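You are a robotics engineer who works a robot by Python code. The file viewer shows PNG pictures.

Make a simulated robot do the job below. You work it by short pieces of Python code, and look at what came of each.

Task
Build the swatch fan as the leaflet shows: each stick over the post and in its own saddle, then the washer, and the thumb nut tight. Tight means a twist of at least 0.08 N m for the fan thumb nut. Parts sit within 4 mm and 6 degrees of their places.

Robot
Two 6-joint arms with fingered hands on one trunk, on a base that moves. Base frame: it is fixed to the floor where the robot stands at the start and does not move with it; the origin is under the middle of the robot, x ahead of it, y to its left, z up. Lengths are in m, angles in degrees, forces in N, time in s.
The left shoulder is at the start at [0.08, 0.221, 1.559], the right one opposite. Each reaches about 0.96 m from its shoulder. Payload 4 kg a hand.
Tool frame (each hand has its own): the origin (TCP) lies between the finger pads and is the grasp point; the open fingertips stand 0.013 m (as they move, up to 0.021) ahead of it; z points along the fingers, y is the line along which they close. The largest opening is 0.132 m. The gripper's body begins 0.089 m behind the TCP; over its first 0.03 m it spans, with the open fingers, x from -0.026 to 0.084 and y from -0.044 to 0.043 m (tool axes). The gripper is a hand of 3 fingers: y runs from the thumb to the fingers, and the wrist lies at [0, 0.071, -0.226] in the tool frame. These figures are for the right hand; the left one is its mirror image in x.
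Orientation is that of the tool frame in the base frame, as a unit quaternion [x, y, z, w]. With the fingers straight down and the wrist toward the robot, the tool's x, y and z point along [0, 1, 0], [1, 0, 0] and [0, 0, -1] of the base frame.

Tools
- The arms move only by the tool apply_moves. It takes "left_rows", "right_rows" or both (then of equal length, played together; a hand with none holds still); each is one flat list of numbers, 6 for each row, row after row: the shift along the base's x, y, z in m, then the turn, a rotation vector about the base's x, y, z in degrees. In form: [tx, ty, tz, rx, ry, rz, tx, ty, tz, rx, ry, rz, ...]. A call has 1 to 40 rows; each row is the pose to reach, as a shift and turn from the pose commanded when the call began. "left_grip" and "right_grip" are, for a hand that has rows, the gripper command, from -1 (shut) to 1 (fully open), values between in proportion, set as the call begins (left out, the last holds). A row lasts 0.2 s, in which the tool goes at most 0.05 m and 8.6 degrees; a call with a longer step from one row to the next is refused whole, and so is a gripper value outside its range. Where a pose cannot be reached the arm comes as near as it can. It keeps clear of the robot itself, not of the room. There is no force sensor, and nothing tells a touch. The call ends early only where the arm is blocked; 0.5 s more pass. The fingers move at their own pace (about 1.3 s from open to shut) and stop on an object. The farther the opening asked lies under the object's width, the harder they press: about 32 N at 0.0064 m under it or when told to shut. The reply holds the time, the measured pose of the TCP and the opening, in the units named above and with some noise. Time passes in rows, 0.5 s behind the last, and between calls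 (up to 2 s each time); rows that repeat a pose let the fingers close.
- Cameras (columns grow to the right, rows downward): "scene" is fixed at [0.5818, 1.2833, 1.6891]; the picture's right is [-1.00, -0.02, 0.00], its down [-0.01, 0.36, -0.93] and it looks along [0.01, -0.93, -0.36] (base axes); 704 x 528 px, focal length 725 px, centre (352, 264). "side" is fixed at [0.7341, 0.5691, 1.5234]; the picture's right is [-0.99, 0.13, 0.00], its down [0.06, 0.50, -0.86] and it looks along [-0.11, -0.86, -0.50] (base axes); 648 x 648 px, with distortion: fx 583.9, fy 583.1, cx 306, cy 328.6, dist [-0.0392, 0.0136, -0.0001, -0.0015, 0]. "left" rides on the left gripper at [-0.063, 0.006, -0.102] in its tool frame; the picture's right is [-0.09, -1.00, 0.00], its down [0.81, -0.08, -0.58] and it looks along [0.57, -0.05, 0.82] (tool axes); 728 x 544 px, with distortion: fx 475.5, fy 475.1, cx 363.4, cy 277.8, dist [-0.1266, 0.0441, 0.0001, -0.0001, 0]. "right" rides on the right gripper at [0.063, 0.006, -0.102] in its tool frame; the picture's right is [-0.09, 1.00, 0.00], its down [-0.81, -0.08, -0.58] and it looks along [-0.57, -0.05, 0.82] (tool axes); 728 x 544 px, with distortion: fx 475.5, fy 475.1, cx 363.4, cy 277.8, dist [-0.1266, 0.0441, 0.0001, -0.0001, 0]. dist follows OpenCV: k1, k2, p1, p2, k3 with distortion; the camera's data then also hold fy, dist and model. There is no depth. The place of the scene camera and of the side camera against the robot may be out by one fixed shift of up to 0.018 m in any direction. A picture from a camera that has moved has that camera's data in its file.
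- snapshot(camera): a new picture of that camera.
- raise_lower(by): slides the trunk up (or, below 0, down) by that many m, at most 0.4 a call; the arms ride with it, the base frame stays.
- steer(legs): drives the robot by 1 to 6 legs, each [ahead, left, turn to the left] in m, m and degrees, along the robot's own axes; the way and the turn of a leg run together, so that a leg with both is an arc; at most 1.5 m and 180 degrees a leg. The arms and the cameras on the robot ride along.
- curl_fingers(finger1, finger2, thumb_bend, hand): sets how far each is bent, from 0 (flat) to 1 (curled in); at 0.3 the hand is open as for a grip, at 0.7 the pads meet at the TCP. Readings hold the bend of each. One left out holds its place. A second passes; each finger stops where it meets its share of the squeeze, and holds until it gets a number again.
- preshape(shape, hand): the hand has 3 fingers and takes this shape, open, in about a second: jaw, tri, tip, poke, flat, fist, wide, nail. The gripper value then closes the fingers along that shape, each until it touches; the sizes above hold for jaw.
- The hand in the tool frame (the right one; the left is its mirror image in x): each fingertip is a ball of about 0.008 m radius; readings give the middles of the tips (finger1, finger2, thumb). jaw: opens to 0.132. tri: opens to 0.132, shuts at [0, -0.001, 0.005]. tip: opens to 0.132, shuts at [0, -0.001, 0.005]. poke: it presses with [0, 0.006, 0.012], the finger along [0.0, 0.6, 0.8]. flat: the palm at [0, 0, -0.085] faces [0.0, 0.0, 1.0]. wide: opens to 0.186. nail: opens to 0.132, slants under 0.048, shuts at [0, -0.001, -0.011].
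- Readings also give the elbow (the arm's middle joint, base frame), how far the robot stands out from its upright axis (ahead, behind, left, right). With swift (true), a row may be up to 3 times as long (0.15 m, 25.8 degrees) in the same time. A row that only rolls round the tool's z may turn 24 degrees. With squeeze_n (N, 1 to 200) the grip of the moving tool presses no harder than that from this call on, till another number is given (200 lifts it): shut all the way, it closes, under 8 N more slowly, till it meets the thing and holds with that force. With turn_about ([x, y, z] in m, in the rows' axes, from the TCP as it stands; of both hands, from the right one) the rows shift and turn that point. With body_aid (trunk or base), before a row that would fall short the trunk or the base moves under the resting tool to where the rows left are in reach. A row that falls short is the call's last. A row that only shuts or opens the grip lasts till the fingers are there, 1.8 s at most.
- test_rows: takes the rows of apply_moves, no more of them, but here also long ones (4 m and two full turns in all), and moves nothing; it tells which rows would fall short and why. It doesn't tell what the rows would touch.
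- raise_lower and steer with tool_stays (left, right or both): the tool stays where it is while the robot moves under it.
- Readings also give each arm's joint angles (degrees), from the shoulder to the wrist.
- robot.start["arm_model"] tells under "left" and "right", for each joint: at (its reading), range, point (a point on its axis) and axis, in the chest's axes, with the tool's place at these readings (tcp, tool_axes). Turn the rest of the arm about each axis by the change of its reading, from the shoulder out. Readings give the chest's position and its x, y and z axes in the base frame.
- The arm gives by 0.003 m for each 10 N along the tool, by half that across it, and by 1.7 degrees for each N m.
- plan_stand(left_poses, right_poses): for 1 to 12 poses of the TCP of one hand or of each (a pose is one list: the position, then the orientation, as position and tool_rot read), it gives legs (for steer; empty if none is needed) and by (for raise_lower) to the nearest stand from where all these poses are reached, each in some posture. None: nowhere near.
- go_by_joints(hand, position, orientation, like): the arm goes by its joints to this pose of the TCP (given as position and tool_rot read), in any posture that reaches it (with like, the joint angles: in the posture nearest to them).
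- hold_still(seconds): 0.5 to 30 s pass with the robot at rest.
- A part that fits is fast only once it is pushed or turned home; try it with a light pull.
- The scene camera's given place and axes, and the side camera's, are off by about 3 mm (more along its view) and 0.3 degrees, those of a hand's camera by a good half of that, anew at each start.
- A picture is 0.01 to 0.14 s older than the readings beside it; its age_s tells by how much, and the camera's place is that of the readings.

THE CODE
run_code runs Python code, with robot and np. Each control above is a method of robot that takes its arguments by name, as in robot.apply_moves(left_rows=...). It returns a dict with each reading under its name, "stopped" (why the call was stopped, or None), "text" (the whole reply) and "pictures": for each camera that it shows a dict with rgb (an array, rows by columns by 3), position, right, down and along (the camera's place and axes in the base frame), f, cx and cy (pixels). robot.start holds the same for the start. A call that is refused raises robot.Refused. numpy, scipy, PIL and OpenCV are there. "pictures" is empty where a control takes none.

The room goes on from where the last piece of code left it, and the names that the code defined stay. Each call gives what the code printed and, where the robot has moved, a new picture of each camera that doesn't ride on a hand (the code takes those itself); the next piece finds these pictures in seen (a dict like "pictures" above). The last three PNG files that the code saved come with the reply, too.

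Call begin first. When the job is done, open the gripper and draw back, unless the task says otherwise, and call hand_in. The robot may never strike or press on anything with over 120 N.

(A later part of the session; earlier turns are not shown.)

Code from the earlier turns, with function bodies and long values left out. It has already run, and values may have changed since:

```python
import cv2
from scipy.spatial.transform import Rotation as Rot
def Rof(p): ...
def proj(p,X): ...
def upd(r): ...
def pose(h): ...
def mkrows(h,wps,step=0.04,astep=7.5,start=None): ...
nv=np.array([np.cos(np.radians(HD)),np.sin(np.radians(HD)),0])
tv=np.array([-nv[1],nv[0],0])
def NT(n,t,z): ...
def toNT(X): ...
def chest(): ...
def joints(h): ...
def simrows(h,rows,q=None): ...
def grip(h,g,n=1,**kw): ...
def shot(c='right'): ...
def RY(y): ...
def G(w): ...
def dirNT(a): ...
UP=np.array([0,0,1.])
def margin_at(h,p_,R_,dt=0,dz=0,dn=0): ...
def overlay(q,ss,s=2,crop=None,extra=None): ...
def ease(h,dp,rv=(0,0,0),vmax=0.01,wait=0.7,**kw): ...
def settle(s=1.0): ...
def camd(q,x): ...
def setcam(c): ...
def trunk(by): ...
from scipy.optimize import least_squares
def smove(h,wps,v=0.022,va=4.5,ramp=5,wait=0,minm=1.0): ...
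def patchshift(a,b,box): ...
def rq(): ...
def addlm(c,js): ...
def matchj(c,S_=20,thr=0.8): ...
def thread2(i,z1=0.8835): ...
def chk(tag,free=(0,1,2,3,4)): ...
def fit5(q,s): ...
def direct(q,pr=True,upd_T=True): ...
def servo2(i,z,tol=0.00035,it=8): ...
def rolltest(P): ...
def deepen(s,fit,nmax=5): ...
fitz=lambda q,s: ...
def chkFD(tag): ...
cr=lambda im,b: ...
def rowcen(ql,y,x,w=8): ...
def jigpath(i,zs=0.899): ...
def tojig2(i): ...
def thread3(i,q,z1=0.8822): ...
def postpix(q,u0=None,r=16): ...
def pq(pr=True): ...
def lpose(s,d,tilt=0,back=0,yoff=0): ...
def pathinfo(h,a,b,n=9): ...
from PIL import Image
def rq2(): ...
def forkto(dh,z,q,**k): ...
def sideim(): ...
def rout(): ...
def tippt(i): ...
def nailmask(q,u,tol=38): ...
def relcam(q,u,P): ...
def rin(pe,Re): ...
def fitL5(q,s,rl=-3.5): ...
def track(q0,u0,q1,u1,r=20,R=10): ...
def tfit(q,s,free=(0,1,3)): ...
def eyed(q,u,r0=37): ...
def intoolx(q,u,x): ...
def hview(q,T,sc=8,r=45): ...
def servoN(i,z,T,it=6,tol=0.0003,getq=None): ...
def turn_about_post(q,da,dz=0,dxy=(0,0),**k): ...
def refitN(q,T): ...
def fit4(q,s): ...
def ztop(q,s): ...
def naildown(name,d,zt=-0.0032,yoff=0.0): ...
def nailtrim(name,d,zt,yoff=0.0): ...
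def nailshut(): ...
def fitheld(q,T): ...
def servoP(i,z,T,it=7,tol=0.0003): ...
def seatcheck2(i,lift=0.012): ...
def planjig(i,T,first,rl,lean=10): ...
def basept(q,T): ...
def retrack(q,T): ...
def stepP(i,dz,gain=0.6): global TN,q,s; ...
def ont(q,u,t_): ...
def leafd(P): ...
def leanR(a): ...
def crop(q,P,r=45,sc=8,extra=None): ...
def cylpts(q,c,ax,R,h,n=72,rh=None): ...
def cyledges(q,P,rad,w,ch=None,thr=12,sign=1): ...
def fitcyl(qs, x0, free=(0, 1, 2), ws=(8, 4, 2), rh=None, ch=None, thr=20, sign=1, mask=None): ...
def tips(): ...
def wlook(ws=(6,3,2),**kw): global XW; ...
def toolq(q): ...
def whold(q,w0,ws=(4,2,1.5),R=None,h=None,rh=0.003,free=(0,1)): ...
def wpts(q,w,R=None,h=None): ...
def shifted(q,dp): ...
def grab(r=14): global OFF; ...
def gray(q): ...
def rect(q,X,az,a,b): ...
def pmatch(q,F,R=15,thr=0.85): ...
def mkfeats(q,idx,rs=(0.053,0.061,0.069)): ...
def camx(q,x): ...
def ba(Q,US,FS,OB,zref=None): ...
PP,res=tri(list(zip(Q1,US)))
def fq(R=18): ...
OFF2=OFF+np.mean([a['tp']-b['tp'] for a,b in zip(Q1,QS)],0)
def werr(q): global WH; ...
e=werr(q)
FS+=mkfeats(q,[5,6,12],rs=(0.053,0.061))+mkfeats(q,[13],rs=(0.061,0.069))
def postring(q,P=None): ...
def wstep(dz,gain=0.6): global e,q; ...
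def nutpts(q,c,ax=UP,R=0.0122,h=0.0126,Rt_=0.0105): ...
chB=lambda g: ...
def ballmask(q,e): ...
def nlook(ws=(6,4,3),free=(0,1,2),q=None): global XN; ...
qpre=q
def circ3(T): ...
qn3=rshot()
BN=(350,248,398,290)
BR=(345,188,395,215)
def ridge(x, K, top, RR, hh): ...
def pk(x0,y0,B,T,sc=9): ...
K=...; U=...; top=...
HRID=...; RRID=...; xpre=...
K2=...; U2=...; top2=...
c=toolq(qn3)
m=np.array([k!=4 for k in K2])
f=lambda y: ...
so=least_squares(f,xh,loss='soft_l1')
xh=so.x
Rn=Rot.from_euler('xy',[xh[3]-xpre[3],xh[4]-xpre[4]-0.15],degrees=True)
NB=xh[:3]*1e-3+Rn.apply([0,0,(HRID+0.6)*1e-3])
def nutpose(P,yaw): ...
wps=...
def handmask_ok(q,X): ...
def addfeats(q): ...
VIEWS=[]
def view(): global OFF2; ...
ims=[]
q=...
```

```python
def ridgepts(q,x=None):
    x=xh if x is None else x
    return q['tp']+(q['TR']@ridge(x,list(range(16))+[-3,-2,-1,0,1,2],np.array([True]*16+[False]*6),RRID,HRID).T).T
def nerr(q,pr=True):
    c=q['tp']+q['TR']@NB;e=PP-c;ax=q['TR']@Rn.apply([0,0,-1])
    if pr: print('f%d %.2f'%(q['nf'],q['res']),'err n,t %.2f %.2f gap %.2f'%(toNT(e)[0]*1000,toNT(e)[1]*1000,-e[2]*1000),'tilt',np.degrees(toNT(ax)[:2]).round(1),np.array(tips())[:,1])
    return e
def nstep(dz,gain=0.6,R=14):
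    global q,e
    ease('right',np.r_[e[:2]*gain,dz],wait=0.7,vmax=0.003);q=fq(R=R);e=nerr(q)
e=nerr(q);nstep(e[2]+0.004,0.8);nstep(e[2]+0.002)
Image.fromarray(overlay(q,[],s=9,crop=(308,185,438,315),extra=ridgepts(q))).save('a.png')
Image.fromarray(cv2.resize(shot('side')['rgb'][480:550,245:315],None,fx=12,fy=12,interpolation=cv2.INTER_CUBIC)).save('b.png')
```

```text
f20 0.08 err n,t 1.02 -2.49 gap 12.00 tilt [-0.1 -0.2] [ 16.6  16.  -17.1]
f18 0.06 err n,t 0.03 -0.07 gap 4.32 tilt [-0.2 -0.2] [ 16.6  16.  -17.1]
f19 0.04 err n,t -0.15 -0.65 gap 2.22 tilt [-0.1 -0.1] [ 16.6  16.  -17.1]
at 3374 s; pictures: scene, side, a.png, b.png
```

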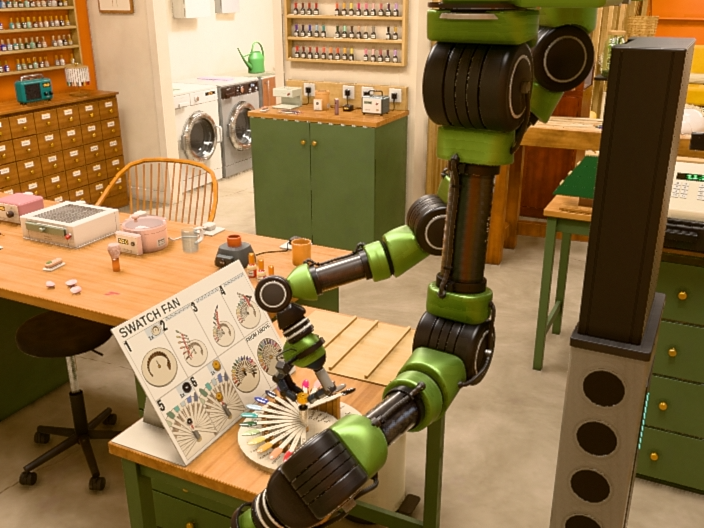

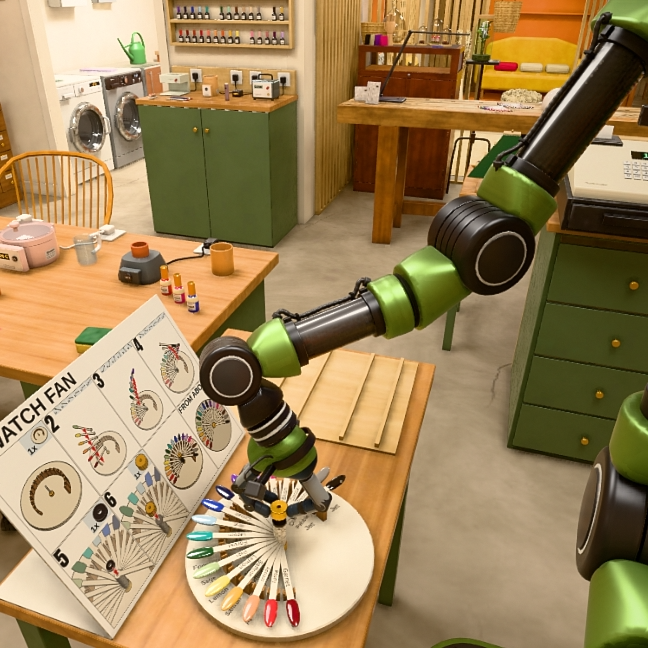

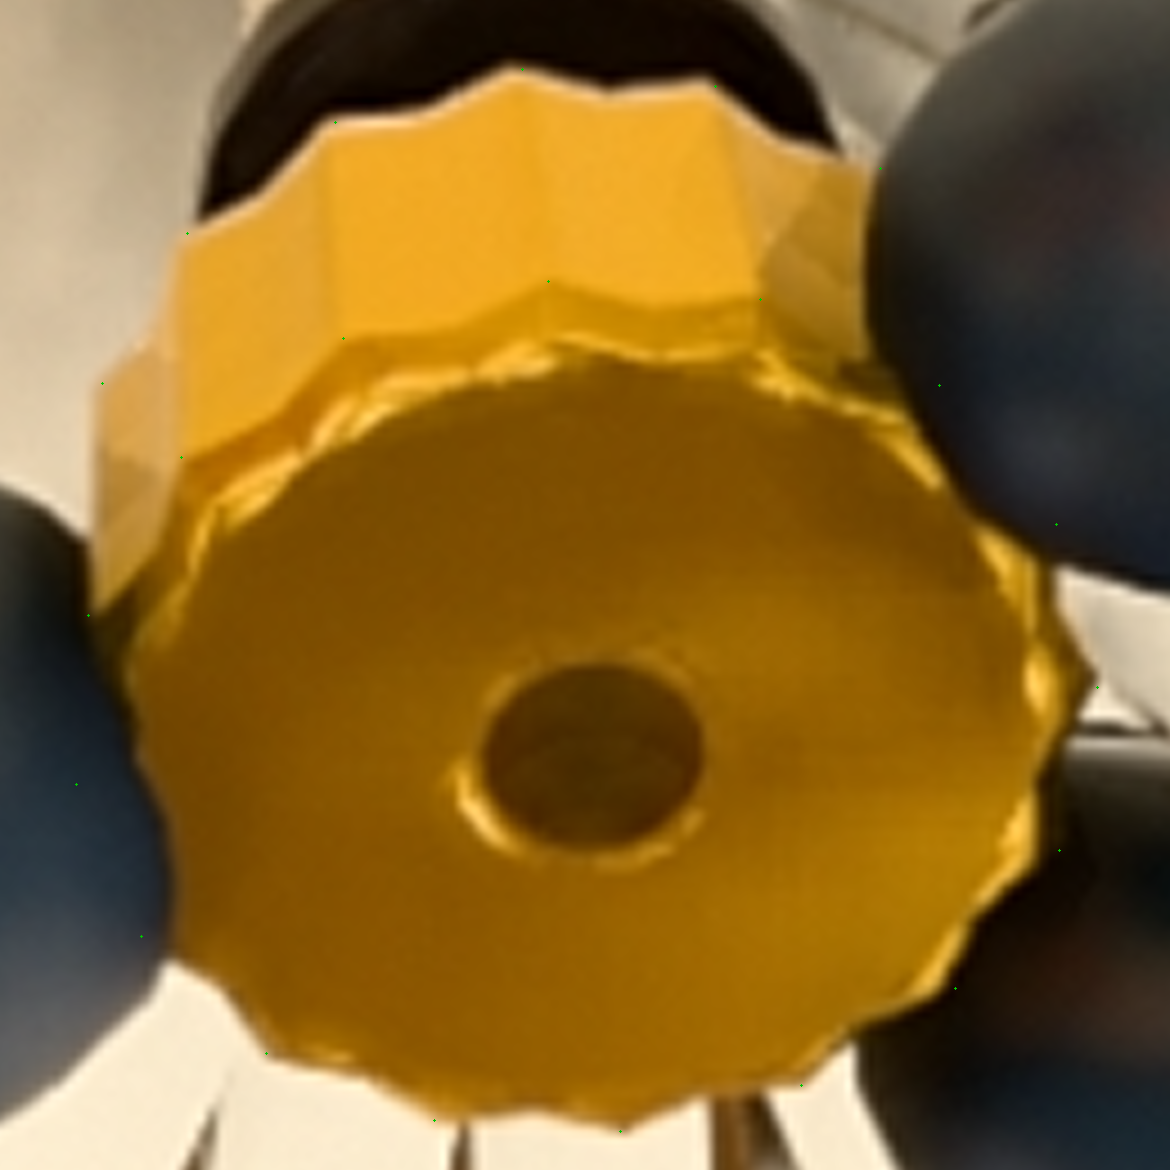

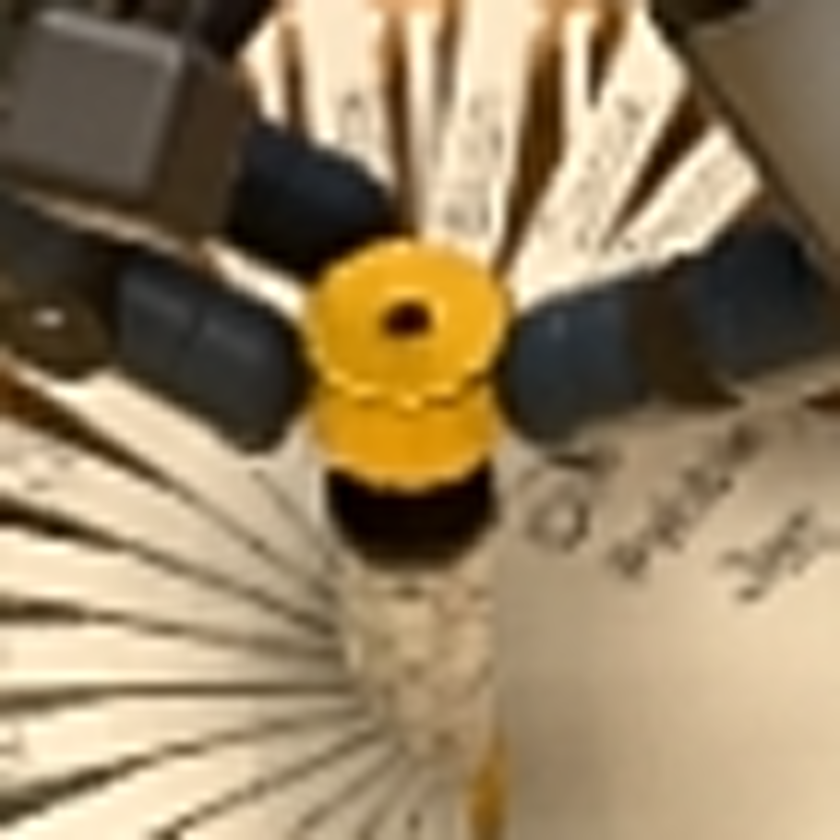

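```python
for k in range(3):
    if np.linalg.norm(e[:2])<0.0003: break
    nstep(0,0.6)
qref=q;g0=-e[2];cmd=0
for k in range(7):
    nstep(-0.0008,0.5);cmd+=0.0008;lag=cmd-(g0+e[2]);print('   lag %.2f'%(lag*1000),'in-hand',patchshift(qref,q,BN))
    if lag>0.0013: break
Image.fromarray(overlay(q,[],s=6,crop=(298,165,448,325),extra=ridgepts(q))).save('a.png')
```

```text
f17 0.05 err n,t -1.33 -0.43 gap 3.68 tilt [-0.2 -0.2] [13.6 10.7 -9.2]
f18 0.06 err n,t -2.68 -2.77 gap 4.41 tilt [-0.3 -0.4] [10.1  4.  -2.6]
f18 0.07 err n,t -2.52 -2.76 gap 5.40 tilt [-0.5 -0.5] [10.4  4.  -2.2]
f6 0.04 err n,t -2.43 -2.11 gap 4.81 tilt [-0.4 -0.6] [10.4  4.  -2.2]
   lag 0.21 in-hand (np.float64(1.21), np.float64(-0.53))
f6 0.04 err n,t -2.08 -2.07 gap 4.87 tilt [-0.5 -0.7] [10.4  4.  -2.2]
   lag 1.08 in-hand (np.float64(1.49), np.float64(-0.36))
Traceback (most recent call last):
  File "code508", line 6, in <module>
    nstep(-0.0008,0.5);cmd+=0.0008;lag=cmd-(g0+e[2]);print('   lag %.2f'%(lag*1000),'in-hand',patchshift(qref,q,BN))
    ~~~~~^^^^^^^^^^^^^
  File "code507", line 10, in nstep
    ease('right',np.r_[e[:2]*gain,dz],wait=0.7,vmax=0.003);q=fq(R=R);e=nerr(q)
                                                             ~~^^^^^
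  File "code485", line 8, in fq
    assert len(m)>=6,len(m)
           ^^^^^^^^^
AssertionError: 2
at 3383 s; pictures: scene, side
```

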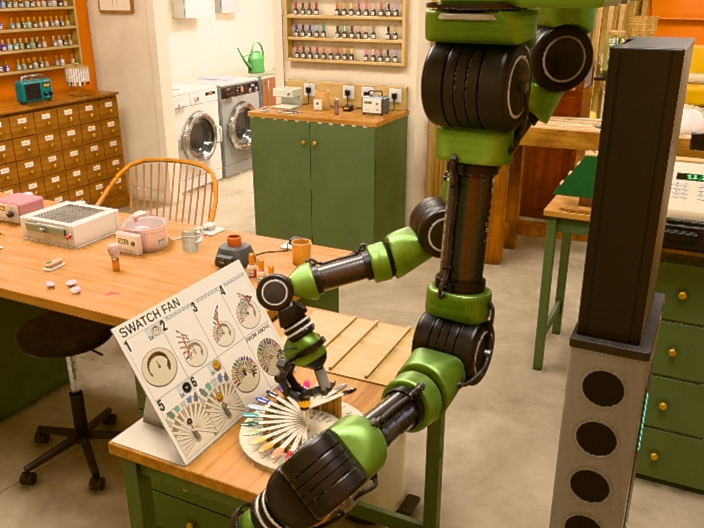

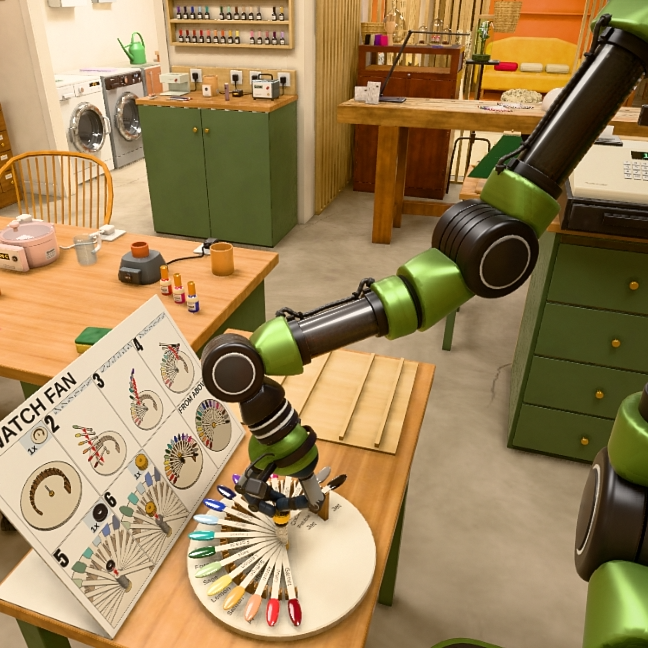

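```python
q=shifted(rq(),OFF2);print(tips(),toNT(q['tp']),joints('right'))
Image.fromarray(overlay(q,[],s=2,extra=np.vstack([postring(q)]+[F['X'] for F in FS]))).save('a.png')
Image.fromarray(np.hstack([cv2.resize(shot('side')['rgb'][480:550,245:315],None,fx=12,fy=12,interpolation=cv2.INTER_CUBIC),cv2.resize(shot('scene')['rgb'][365:435,270:340],None,fx=12,fy=12,interpolation=cv2.INTER_CUBIC)])).save('b.png')
```

```text
[[11.9, 10.4, -11.0], [-12.3, 4.0, -13.2], [0.0, -2.2, -16.5]] [0.6233 0.3085 0.8881] [ -35.8   26.2    0.    50.8   21.4 -106.7   36.5]
at 3383 s; pictures: a.png, b.png
```

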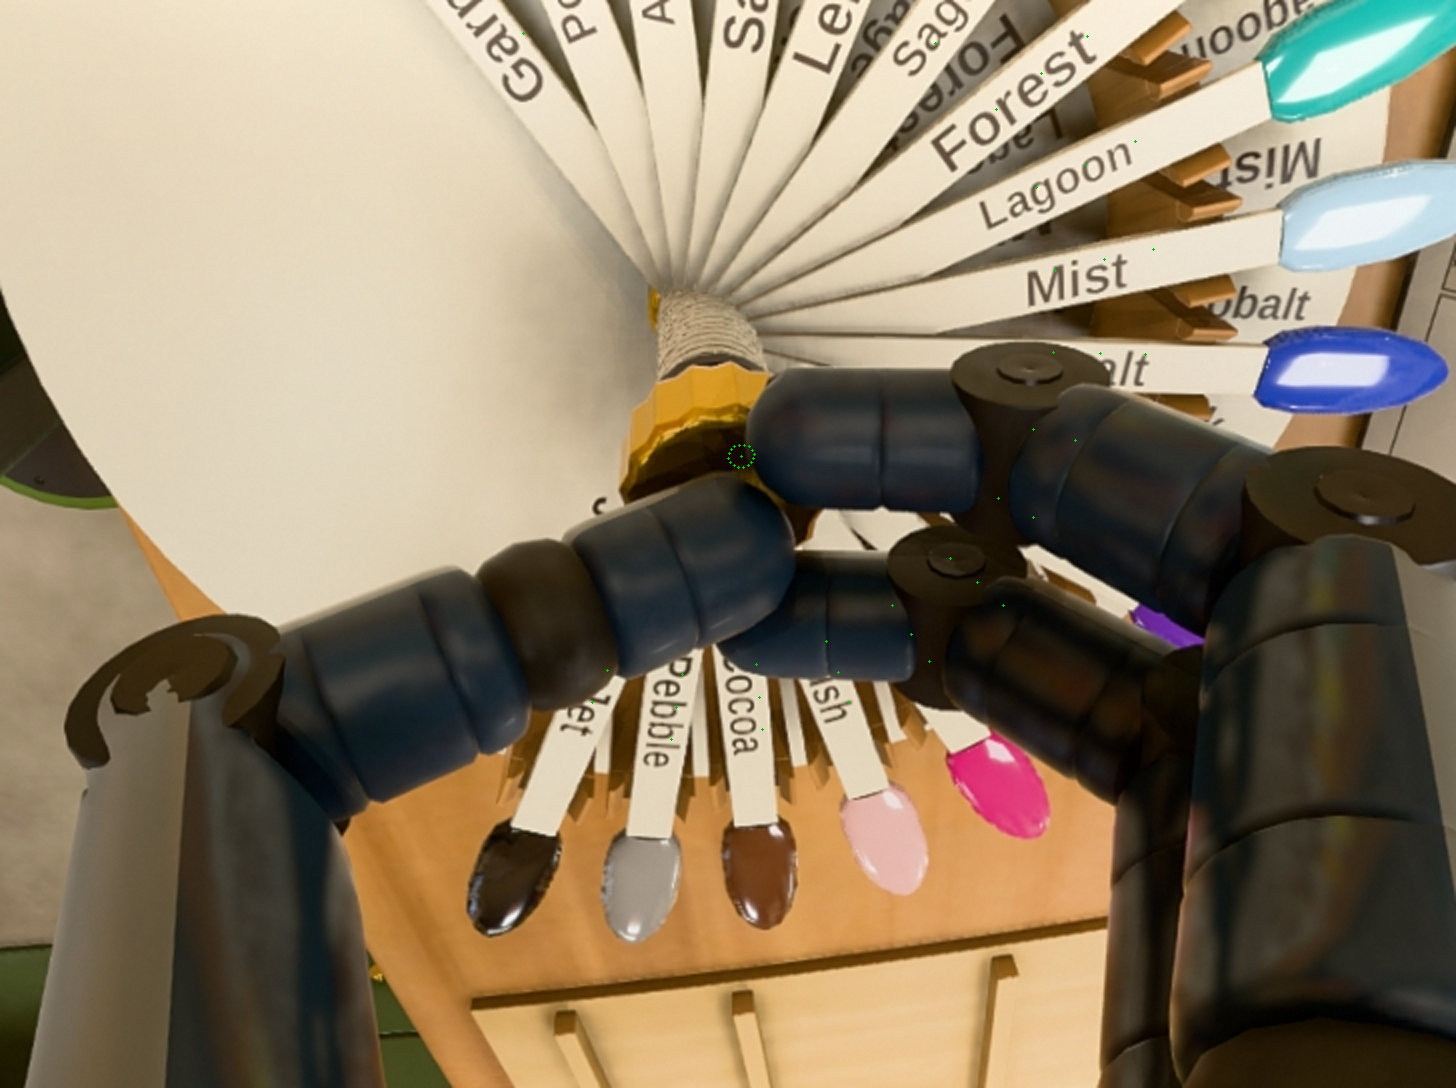

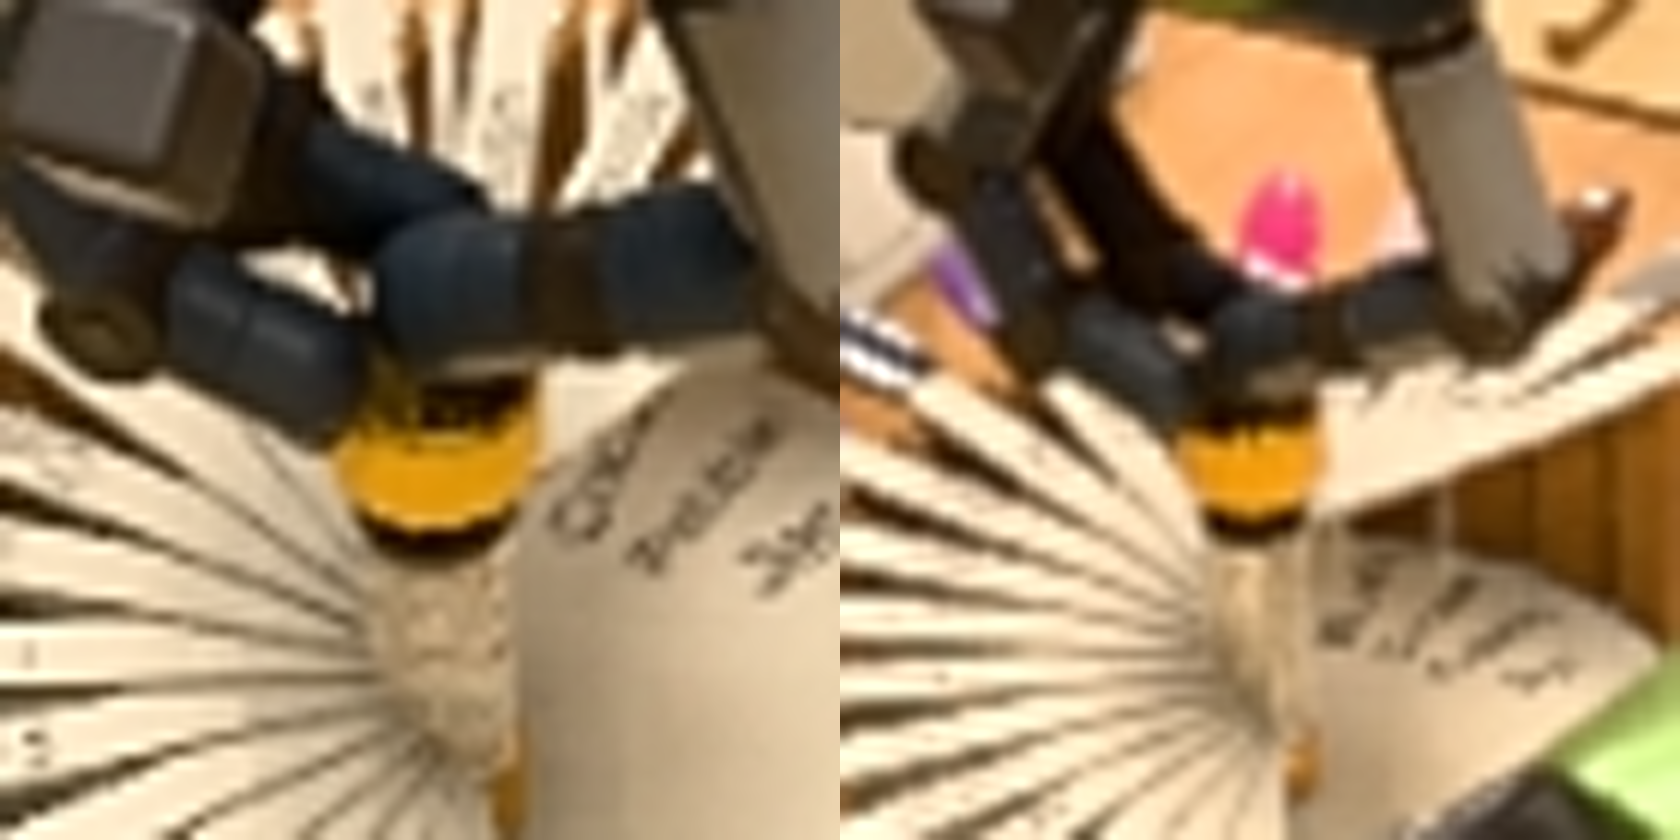

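```python
ease('right',UP*0.010+(nv+tv)*0.001,wait=0.4,vmax=0.003);print(tips())
ease('right',UP*0.004,wait=0.1,vmax=0.003)
grip('right',G(0.036),n=4,squeeze_n=10);settle(0.6)
q=shifted(rq(),OFF2);print(tips(),toNT(q['tp']))
Image.fromarray(overlay(q,[],s=2,extra=np.vstack([postring(q)]+[F['X'] for F in FS]))).save('a.png')
Image.fromarray(np.hstack([cv2.resize(shot('side')['rgb'][480:550,245:315],None,fx=12,fy=12,interpolation=cv2.INTER_CUBIC),cv2.resize(shot('scene')['rgb'][365:435,270:340],None,fx=12,fy=12,interpolation=cv2.INTER_CUBIC)])).save('b.png')
```

```text
[[12.4, 4.1, -9.9], [-11.7, 3.7, -11.0], [0.4, -3.3, -11.9]]
[[11.6, 25.9, -10.7], [-11.5, 26.2, -10.9], [0.2, -26.2, -11.7]] [0.6198 0.3036 0.8946]
at 3390 s; pictures: scene, side, a.png, b.png
```

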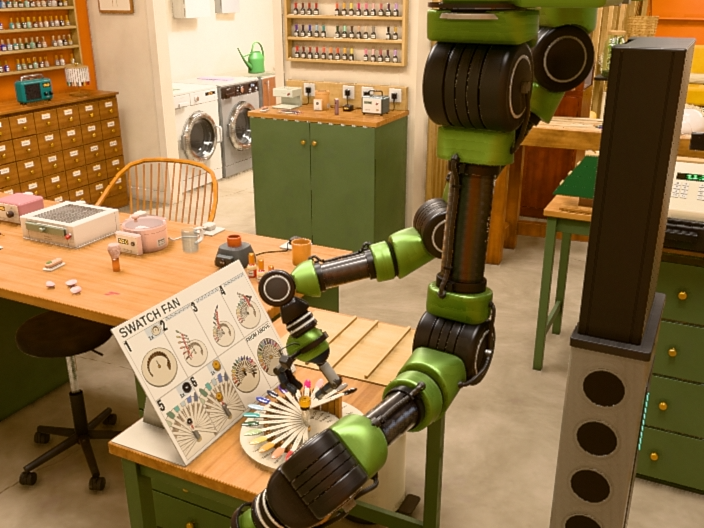

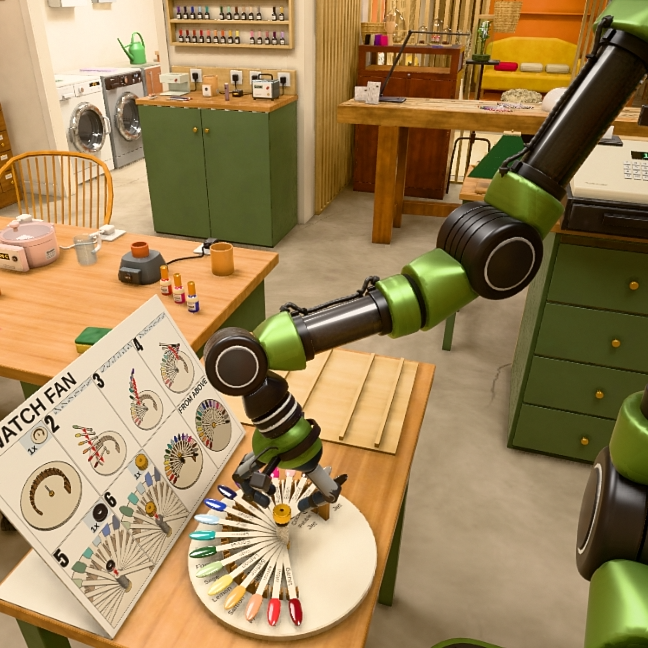

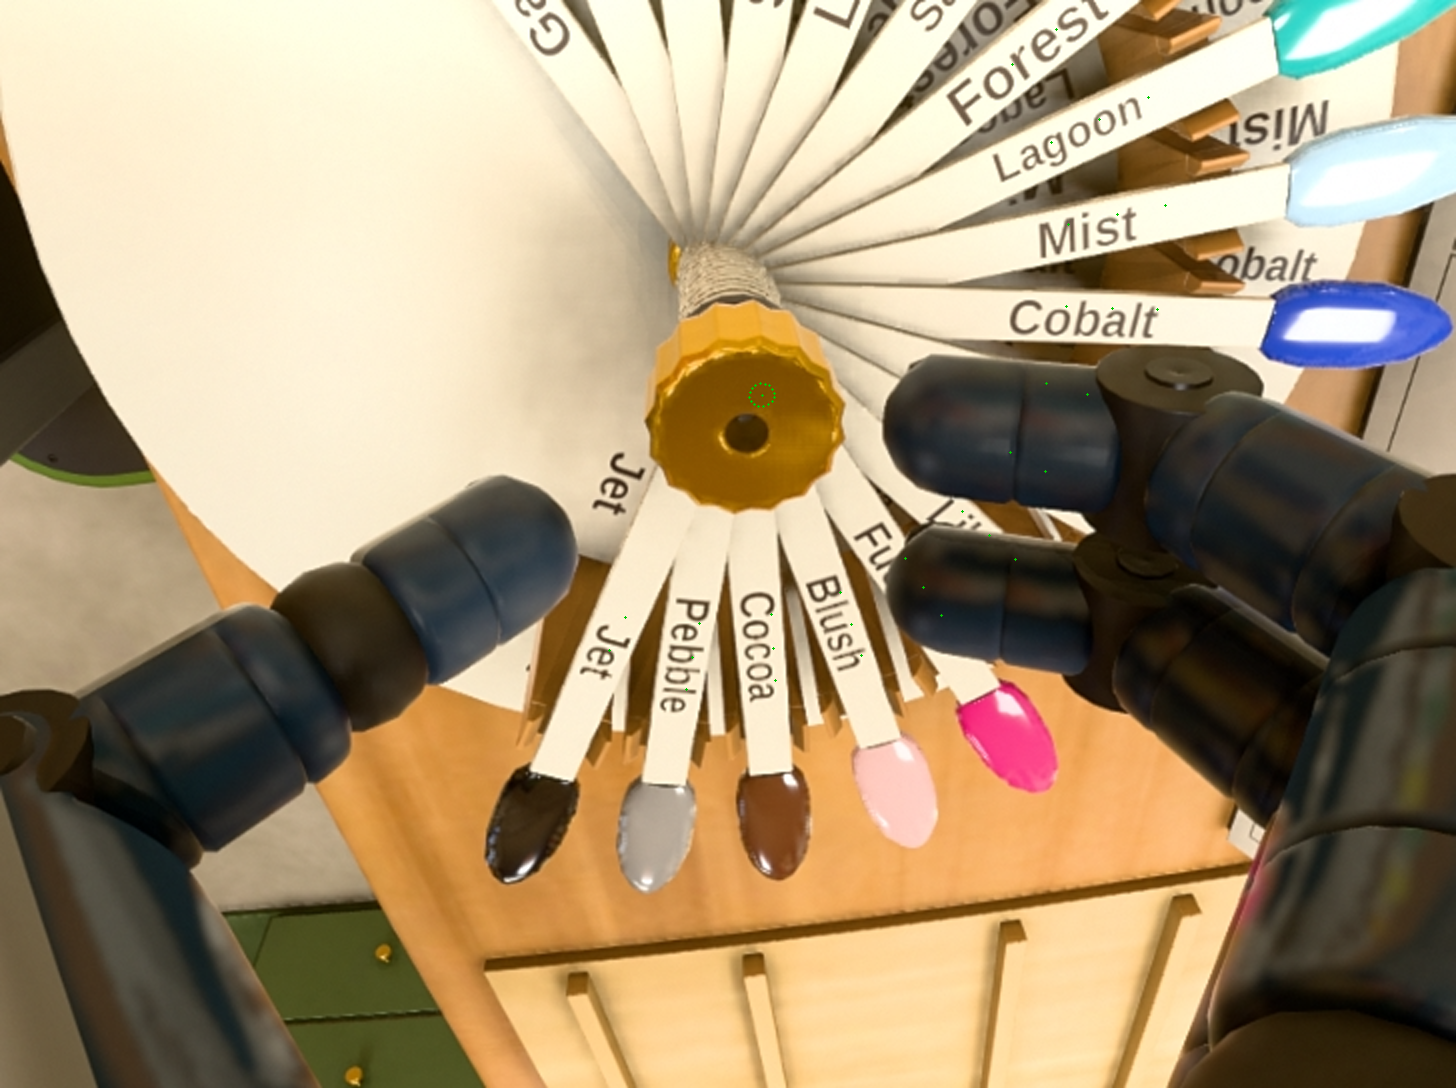

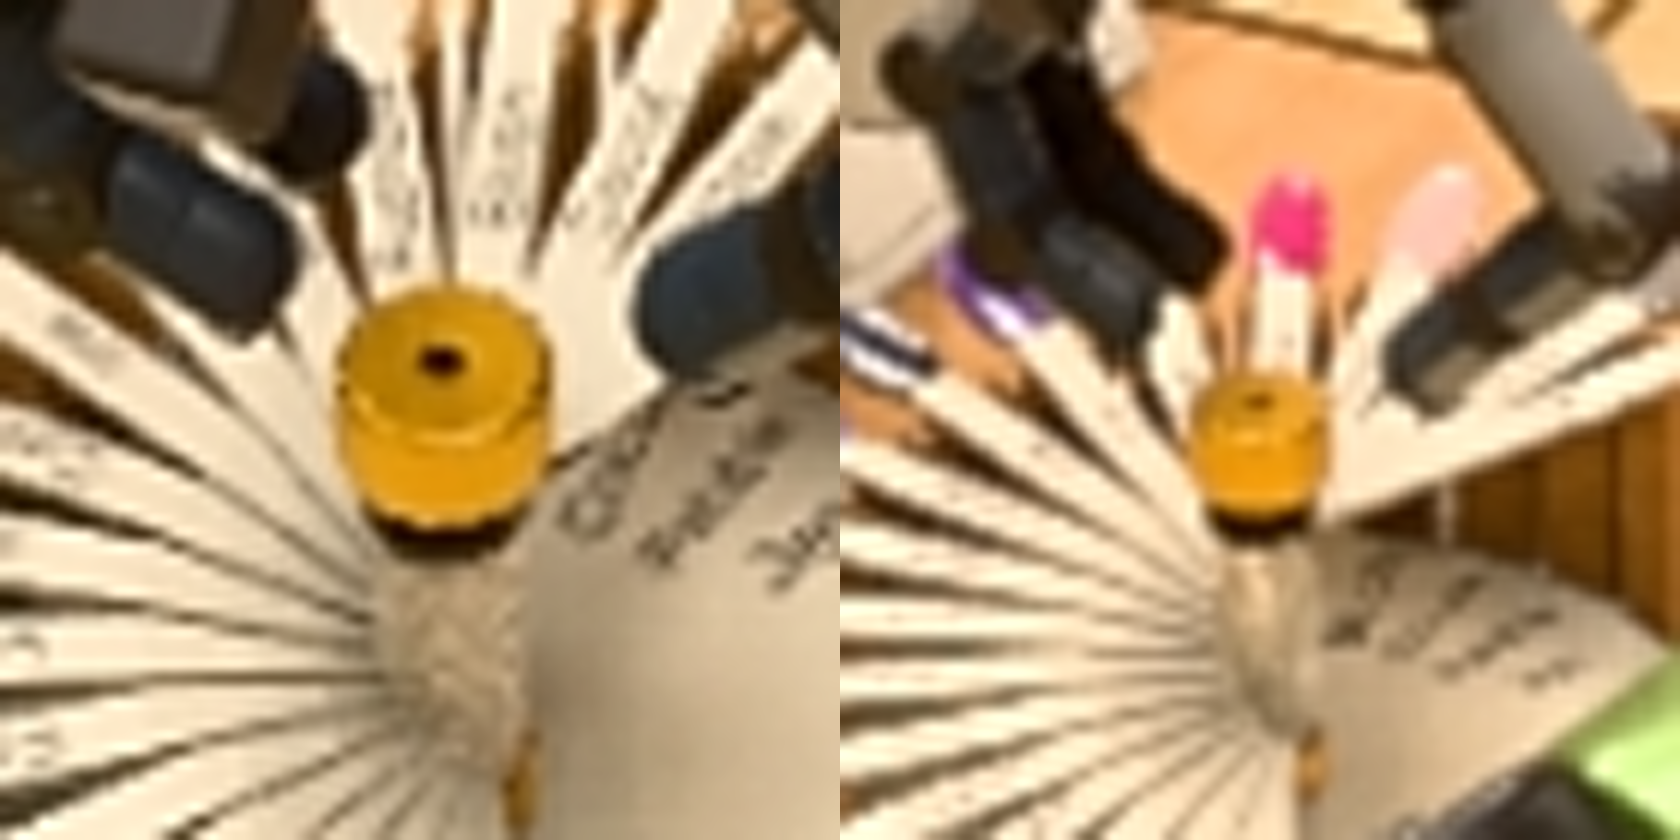

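```python
JY=0.0   # turn of the jig (deg): model frame -> real frame
def tomodel(q):
    R=Rot.from_rotvec(-UP*np.radians(JY));c=dict(q);c['position']=PP+R.apply(q['position']+OFF2-PP)
    c['right'],c['down'],c['along']=(R.as_matrix()@Rof(q)).T;return setcam(c)
def fq(R=18,upd_=0.5):
    global OFF2,JY
    q=tomodel(rq());q.pop('_g',None);x=np.zeros(6)
    for it in range(2):
        c=camx(q,x);ob=[pmatch(c,F,R=R if it==0 else 6,thr=0.8) if handmask_ok2(c,F['X']) else None for F in FS];m=[j for j,o in enumerate(ob) if o is not None]
        assert len(m)>=5,len(m)
        X=np.array([FS[j]['X'] for j in m]);U=np.array([ob[j] for j in m])
        f=lambda x,sg=0.15: np.r_[((proj(camd(q,np.r_[x[:3]*1e-3,np.radians(x[3:])]),X)-U)/sg).ravel(),x[3:5]/0.08,x[5]/3]
        x=least_squares(f,x,loss='soft_l1',args=(1.0,)).x;x=least_squares(f,x,loss='cauchy').x
    c=camx(q,x);c['nf']=len(m);c['res']=float(np.median(np.abs(f(x)))*0.15);c['x']=x
    # where the post is in the reading frame
    r=rq_last;c['post_real']=r['tp']+r['TR']@(c['TR'].T@(PP-c['tp']));c['jy']=JY-x[5]
    JY+=upd_*(c['jy']-JY);OFF2=OFF2+upd_*((PP-c['post_real'])-OFF2)
    return c
def handmask_ok2(q,X):
    u=proj(q,X)[0];return 5<u[0]<723 and 5<u[1]<539
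_rq0=rq if '_rq0' not in globals() else _rq0
def rq():
    global rq_last
    rq_last=_rq0();return rq_last
OFF2_old=OFF2.copy()
q=fq(R=30,upd_=1);print(q['nf'],q['res'],q['x'].round(2),toNT(OFF2-OFF2_old)*1000,JY)
q=fq(R=10);print(q['nf'],q['res'],q['x'].round(2))
Image.fromarray(overlay(q,[],s=9,crop=(308,140,438,270),extra=postring(q))).save('a.png')
```

```text
22 0.11181557379688911 [ 3.19  1.17  1.25  0.03 -0.11 -0.29] [2.2335 2.5781 1.187 ] 0.2881557305393951
22 0.11033111888133362 [-0.25 -0.05  0.07  0.03 -0.12  0.01]
at 3390 s; pictures: a.png
```

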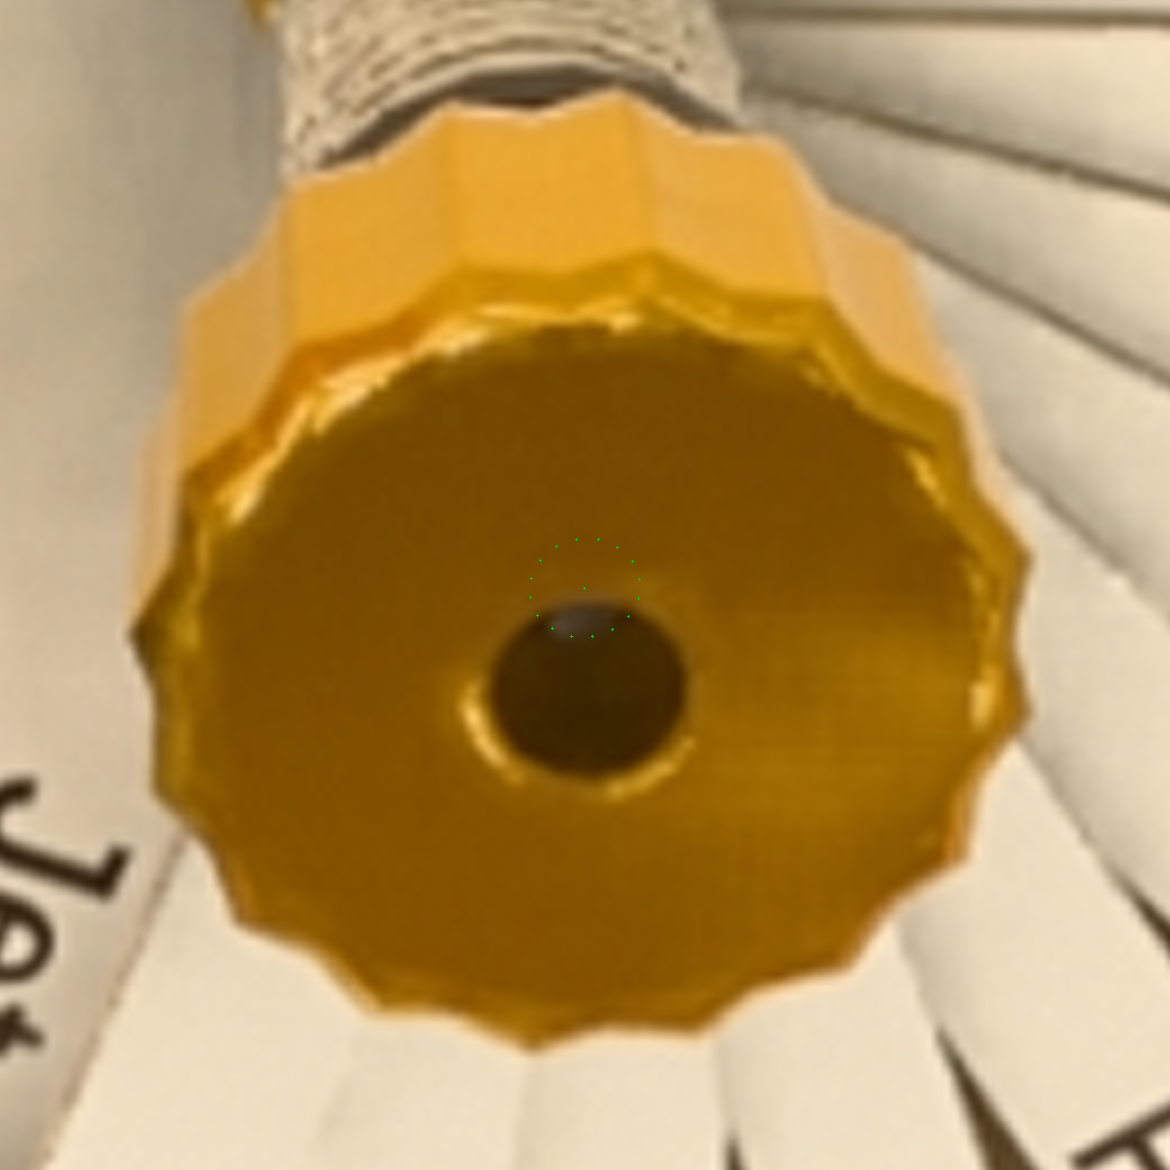

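```python
K3,top3,U3=pk(308,140,{0:(620,90),-1:(447,103),-2:(290,183),-3:(187,305),1:(782,140),2:(903,245)},{0:(645,253),-1:(463,267),-2:(297,350),-3:(185,478),-4:(130,635),-5:(158,792),-6:(240,922),-7:(375,1010),8:(535,1052),7:(700,1035),6:(848,966),5:(965,857),4:(1030,715),3:(1030,553),2:(955,405),1:(822,302)})
c=toolq(q);f=lambda y:(proj(c,ridge(y,K3,top3,RRID,HRID))-U3).ravel()
so=least_squares(f,[0,2,0,2,0,10],loss='soft_l1',f_scale=0.4);print(so.x.round(2),np.abs(so.fun).mean())
C_=q['tp']+q['TR']@so.x[:3]*1e-3;ax=q['TR']@Rot.from_euler('xy',so.x[3:5],degrees=True).apply([0,0,-1])
print('top ring centre rel post top (mm)',toNT(C_-PP)*1000,'tilt',np.degrees(toNT(ax)[:2]))
for RR in(12.4,12.6):
    so2=least_squares(lambda y:(proj(c,ridge(y,K3,top3,RR,HRID*RR/12.5))-U3).ravel(),so.x);print(RR,toNT(q['tp']+q['TR']@so2.x[:3]*1e-3-PP)*1000)
```

```text
[ 4.46  2.8   3.8   2.34  1.18 12.13] 0.21477026209521324
top ring centre rel post top (mm) [-0.3364  0.9761  6.9988] tilt [-0.4897 -0.6581]
12.4 [-0.3545  1.4266  7.841 ]
12.6 [-0.3178  0.5331  6.1679]
at 3390 s; pictures: none, as the robot has not moved
```

```python
NY=np.array([0.0,0.0005,0.0])      # where the post axis should lie in the tool frame
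ZT=0.0050                            # nut top ring above post top
def herr(q,zt,pr=True,lab=''):
    # shift (real frame) that puts the nut's top ring at NY, z_tool=zt
    e=(PP+UP*ZT)-(q['tp']+q['TR']@(NY+[0,0,zt]));e=Rot.from_rotvec(UP*np.radians(JY)).apply(e)
    if pr: print(lab,'f%d %.2f'%(q['nf'],q['res']),'err n,t,z',(toNT(e)*1000).round(2),'tilt',np.degrees(toNT(-q['TR'][:,2])[:2]).round(1),'jy %.2f'%q['jy'],np.array(tips())[:,1])
    return e
def yawof(R): 
    y=toNT(R.apply([0,1,0]));return np.degrees(np.arctan2(y[1],y[0]))
trunk(1.574-chest()[0][2])
p0,R0=pose('right');q=fq(R=25);e=herr(q,0.0)
ease('right',e+UP*0.002,np.degrees((RY(0)*R0.inv()).as_rotvec()),wait=0.7,vmax=0.004)
ZG=-0.0155
q=fq();e=herr(q,-0.006);ease('right',e,wait=0.7,vmax=0.003)
q=fq();e=herr(q,ZG);ease('right',e,wait=0.7,vmax=0.003)
q=fq();e=herr(q,ZG);print(joints('right'),yawof(pose('right')[1]))
Image.fromarray(overlay(q,[],s=2,extra=postring(q))).save('a.png')
```

```text
chest [0.1783 0.2209 1.5741] [0.6204 0.3005 0.8955] [ -35.8   27.     0.    46.8   21.  -104.6   35.6]
 f22 0.11 err n,t,z [ 2.87  3.19 -5.92] tilt [-2.8  0.5] jy 0.26 [ 25.9  26.2 -26.2]
 f22 0.12 err n,t,z [ 0.42  0.06 -7.94] tilt [-0.2  0.1] jy 0.04 [ 25.9  26.2 -26.2]
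 f25 0.17 err n,t,z [-0.06 -0.26 -9.68] tilt [-0.2  0.1] jy 0.02 [ 25.9  26.2 -26.2]
 f25 0.21 err n,t,z [-0.08  0.02  0.68] tilt [-0.1  0.1] jy 0.09 [ 25.9  26.2 -26.2]
[-35.1  35.5   0.   26.9  21.6 -96.3  30.8] 0.010816630154535432
at 3398 s; pictures: scene, side, a.png
```

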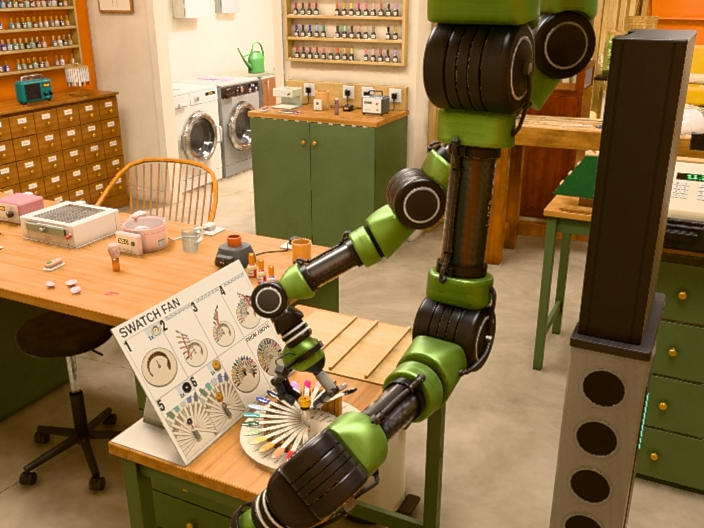

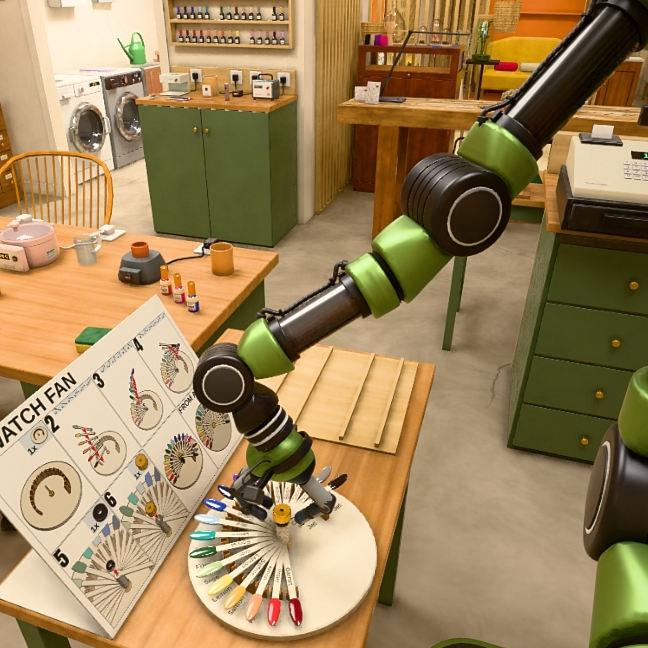

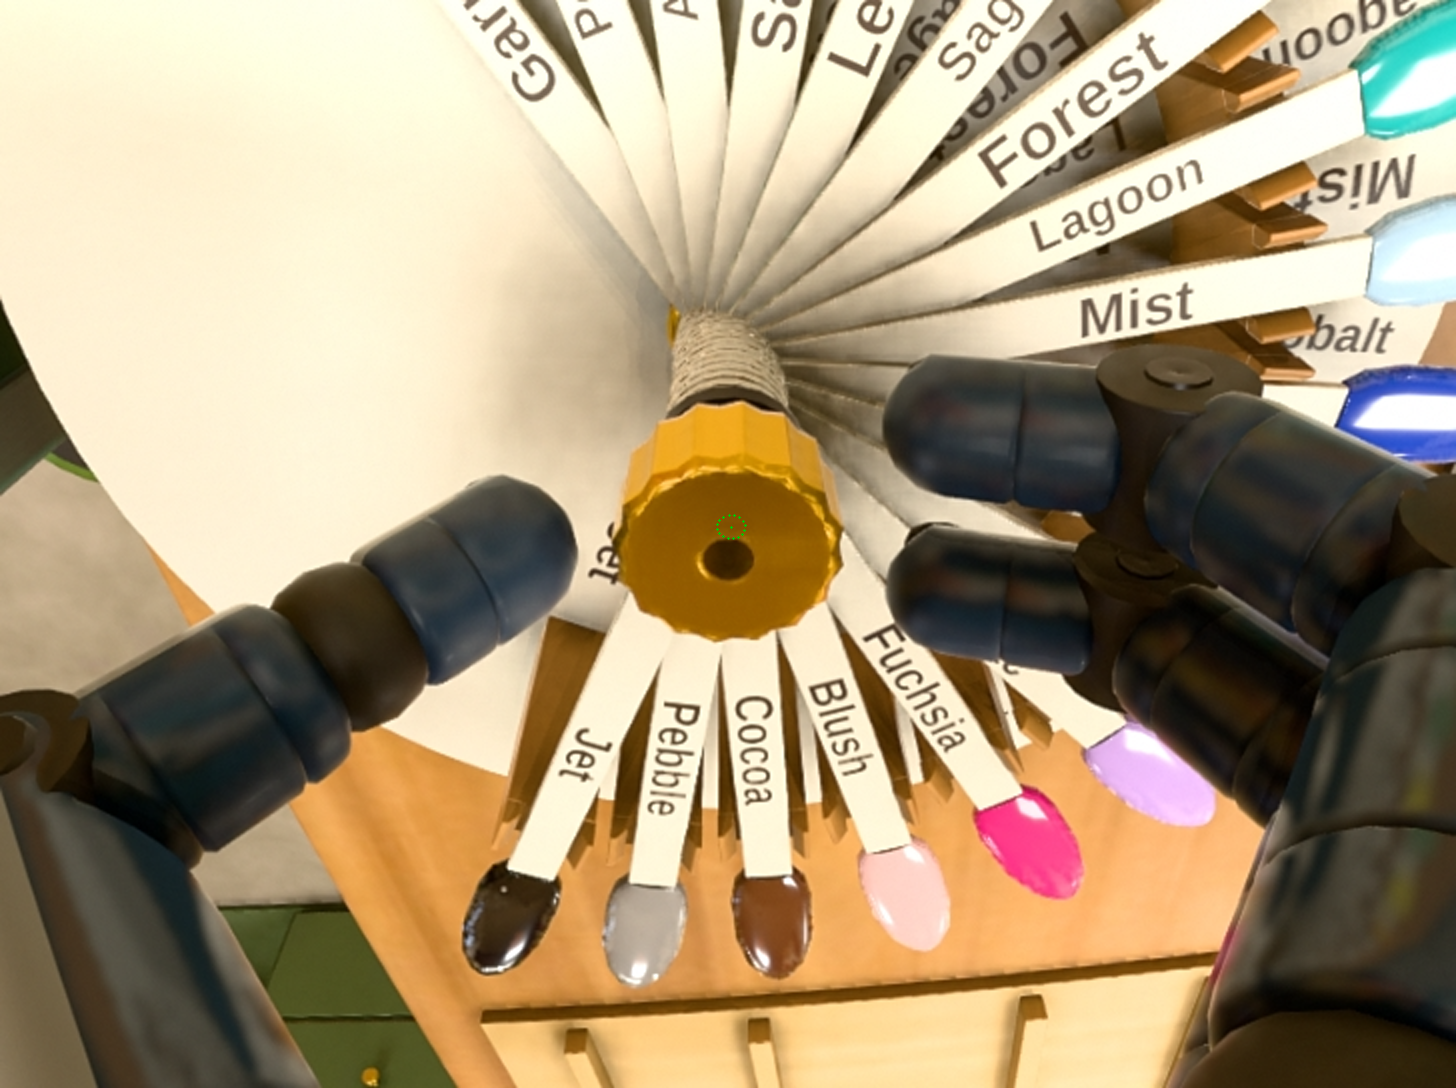

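```python
def turnrows(y0,y1,corr=None,dz=0.0,step=6.0):
    n=max(3,int(np.ceil(abs(y1-y0)/step))+3);k=np.arange(n)+0.5;sp=np.sin(np.pi/2*np.minimum(1,np.minimum(k,n-k)/3))**2;ss=np.cumsum(sp)/sp.sum();rows=[]
    for s_ in ss:
        y=y0+(y1-y0)*s_;dp=RY(y0).apply(NY)-RY(y).apply(NY)+UP*dz*s_
        if corr is not None: dp=dp+corr(y)-corr(y0)
        rows+=[float(v) for v in dp]+[0.,0.,float(y-y0)]
    return rows
YAW=0.0
def turn(y1,corr=None,dz=0.0,wait=0.5,step=6.0,**kw):
    global YAW
    r=upd(robot.apply_moves(right_rows=turnrows(YAW,y1,corr,dz,step),**kw))
    if r['stopped'] or 'out of reach' in r['text']: print(r['text']);raise RuntimeError('stopped')
    YAW=y1
    if wait: settle(wait)
LOG=[]
e=herr(fq(),ZG,lab='0');LOG.append((0,0,e))
for d,ys in((-1,(-20,-40,-60,-80,-100,-120)),(1,(-100,-80,-60,-40,-20,0))):
    for y in ys:
        turn(y);q=fq(R=20,upd_=0.3);e=herr(q,ZG,lab=str(y));LOG.append((d,y,e))
        if np.linalg.norm(e)>0.0035: raise RuntimeError('drift')
        if y==-120: print(joints('right'))
```

```text
0 f25 0.19 err n,t,z [-0.06  0.02  0.68] tilt [-0.1  0.1] jy 0.08 [ 25.9  26.2 -26.2]
-20 f22 0.09 err n,t,z [-0.5   0.17 -0.19] tilt [-0.   0.1] jy 0.19 [ 25.9  26.2 -26.2]
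-40 f22 0.14 err n,t,z [-0.4   0.36 -0.16] tilt [-0.4 -0.2] jy -0.00 [ 25.9  26.2 -26.2]
-60 f24 0.14 err n,t,z [-0.84  0.49 -0.06] tilt [-0.5 -0.3] jy 0.01 [ 25.9  26.2 -26.2]
-80 f27 0.13 err n,t,z [-2.05  1.6   0.27] tilt [-0.1 -0.2] jy -0.20 [ 25.9  26.2 -26.2]
-100 f24 0.06 err n,t,z [-2.58  1.78 -0.66] tilt [0.3 0. ] jy -0.03 [ 25.9  26.2 -26.2]
-120 f29 0.29 err n,t,z [-2.28  2.08 -0.44] tilt [-0.1 -0.1] jy 0.14 [ 25.9  26.2 -26.2]
[-36.3   7.5   0.   70.6  22.7 -42.6 144.2]
-100 f24 0.07 err n,t,z [-2.45  1.58  0.28] tilt [0.1 0.1] jy -0.12 [ 25.9  26.2 -26.2]
-80 f26 0.10 err n,t,z [-1.47  1.88  0.3 ] tilt [-0.  -0.1] jy -0.13 [ 25.9  26.2 -26.2]
-60 f24 0.15 err n,t,z [-1.86  0.88 -0.33] tilt [-0.2 -0.1] jy -0.05 [ 25.9  26.2 -26.2]
-40 f23 0.14 err n,t,z [-1.18  0.53  0.1 ] tilt [-0.2  0.1] jy 0.04 [ 25.9  26.2 -26.2]
-20 f22 0.10 err n,t,z [-0.68  0.51 -0.15] tilt [-0.1 -0. ] jy 0.14 [ 25.9  26.2 -26.2]
0 f25 0.17 err n,t,z [-0.11  0.56  0.38] tilt [0.2 0. ] jy 0.12 [ 25.9  26.2 -26.2]
at 3425 s; pictures: scene, side
```

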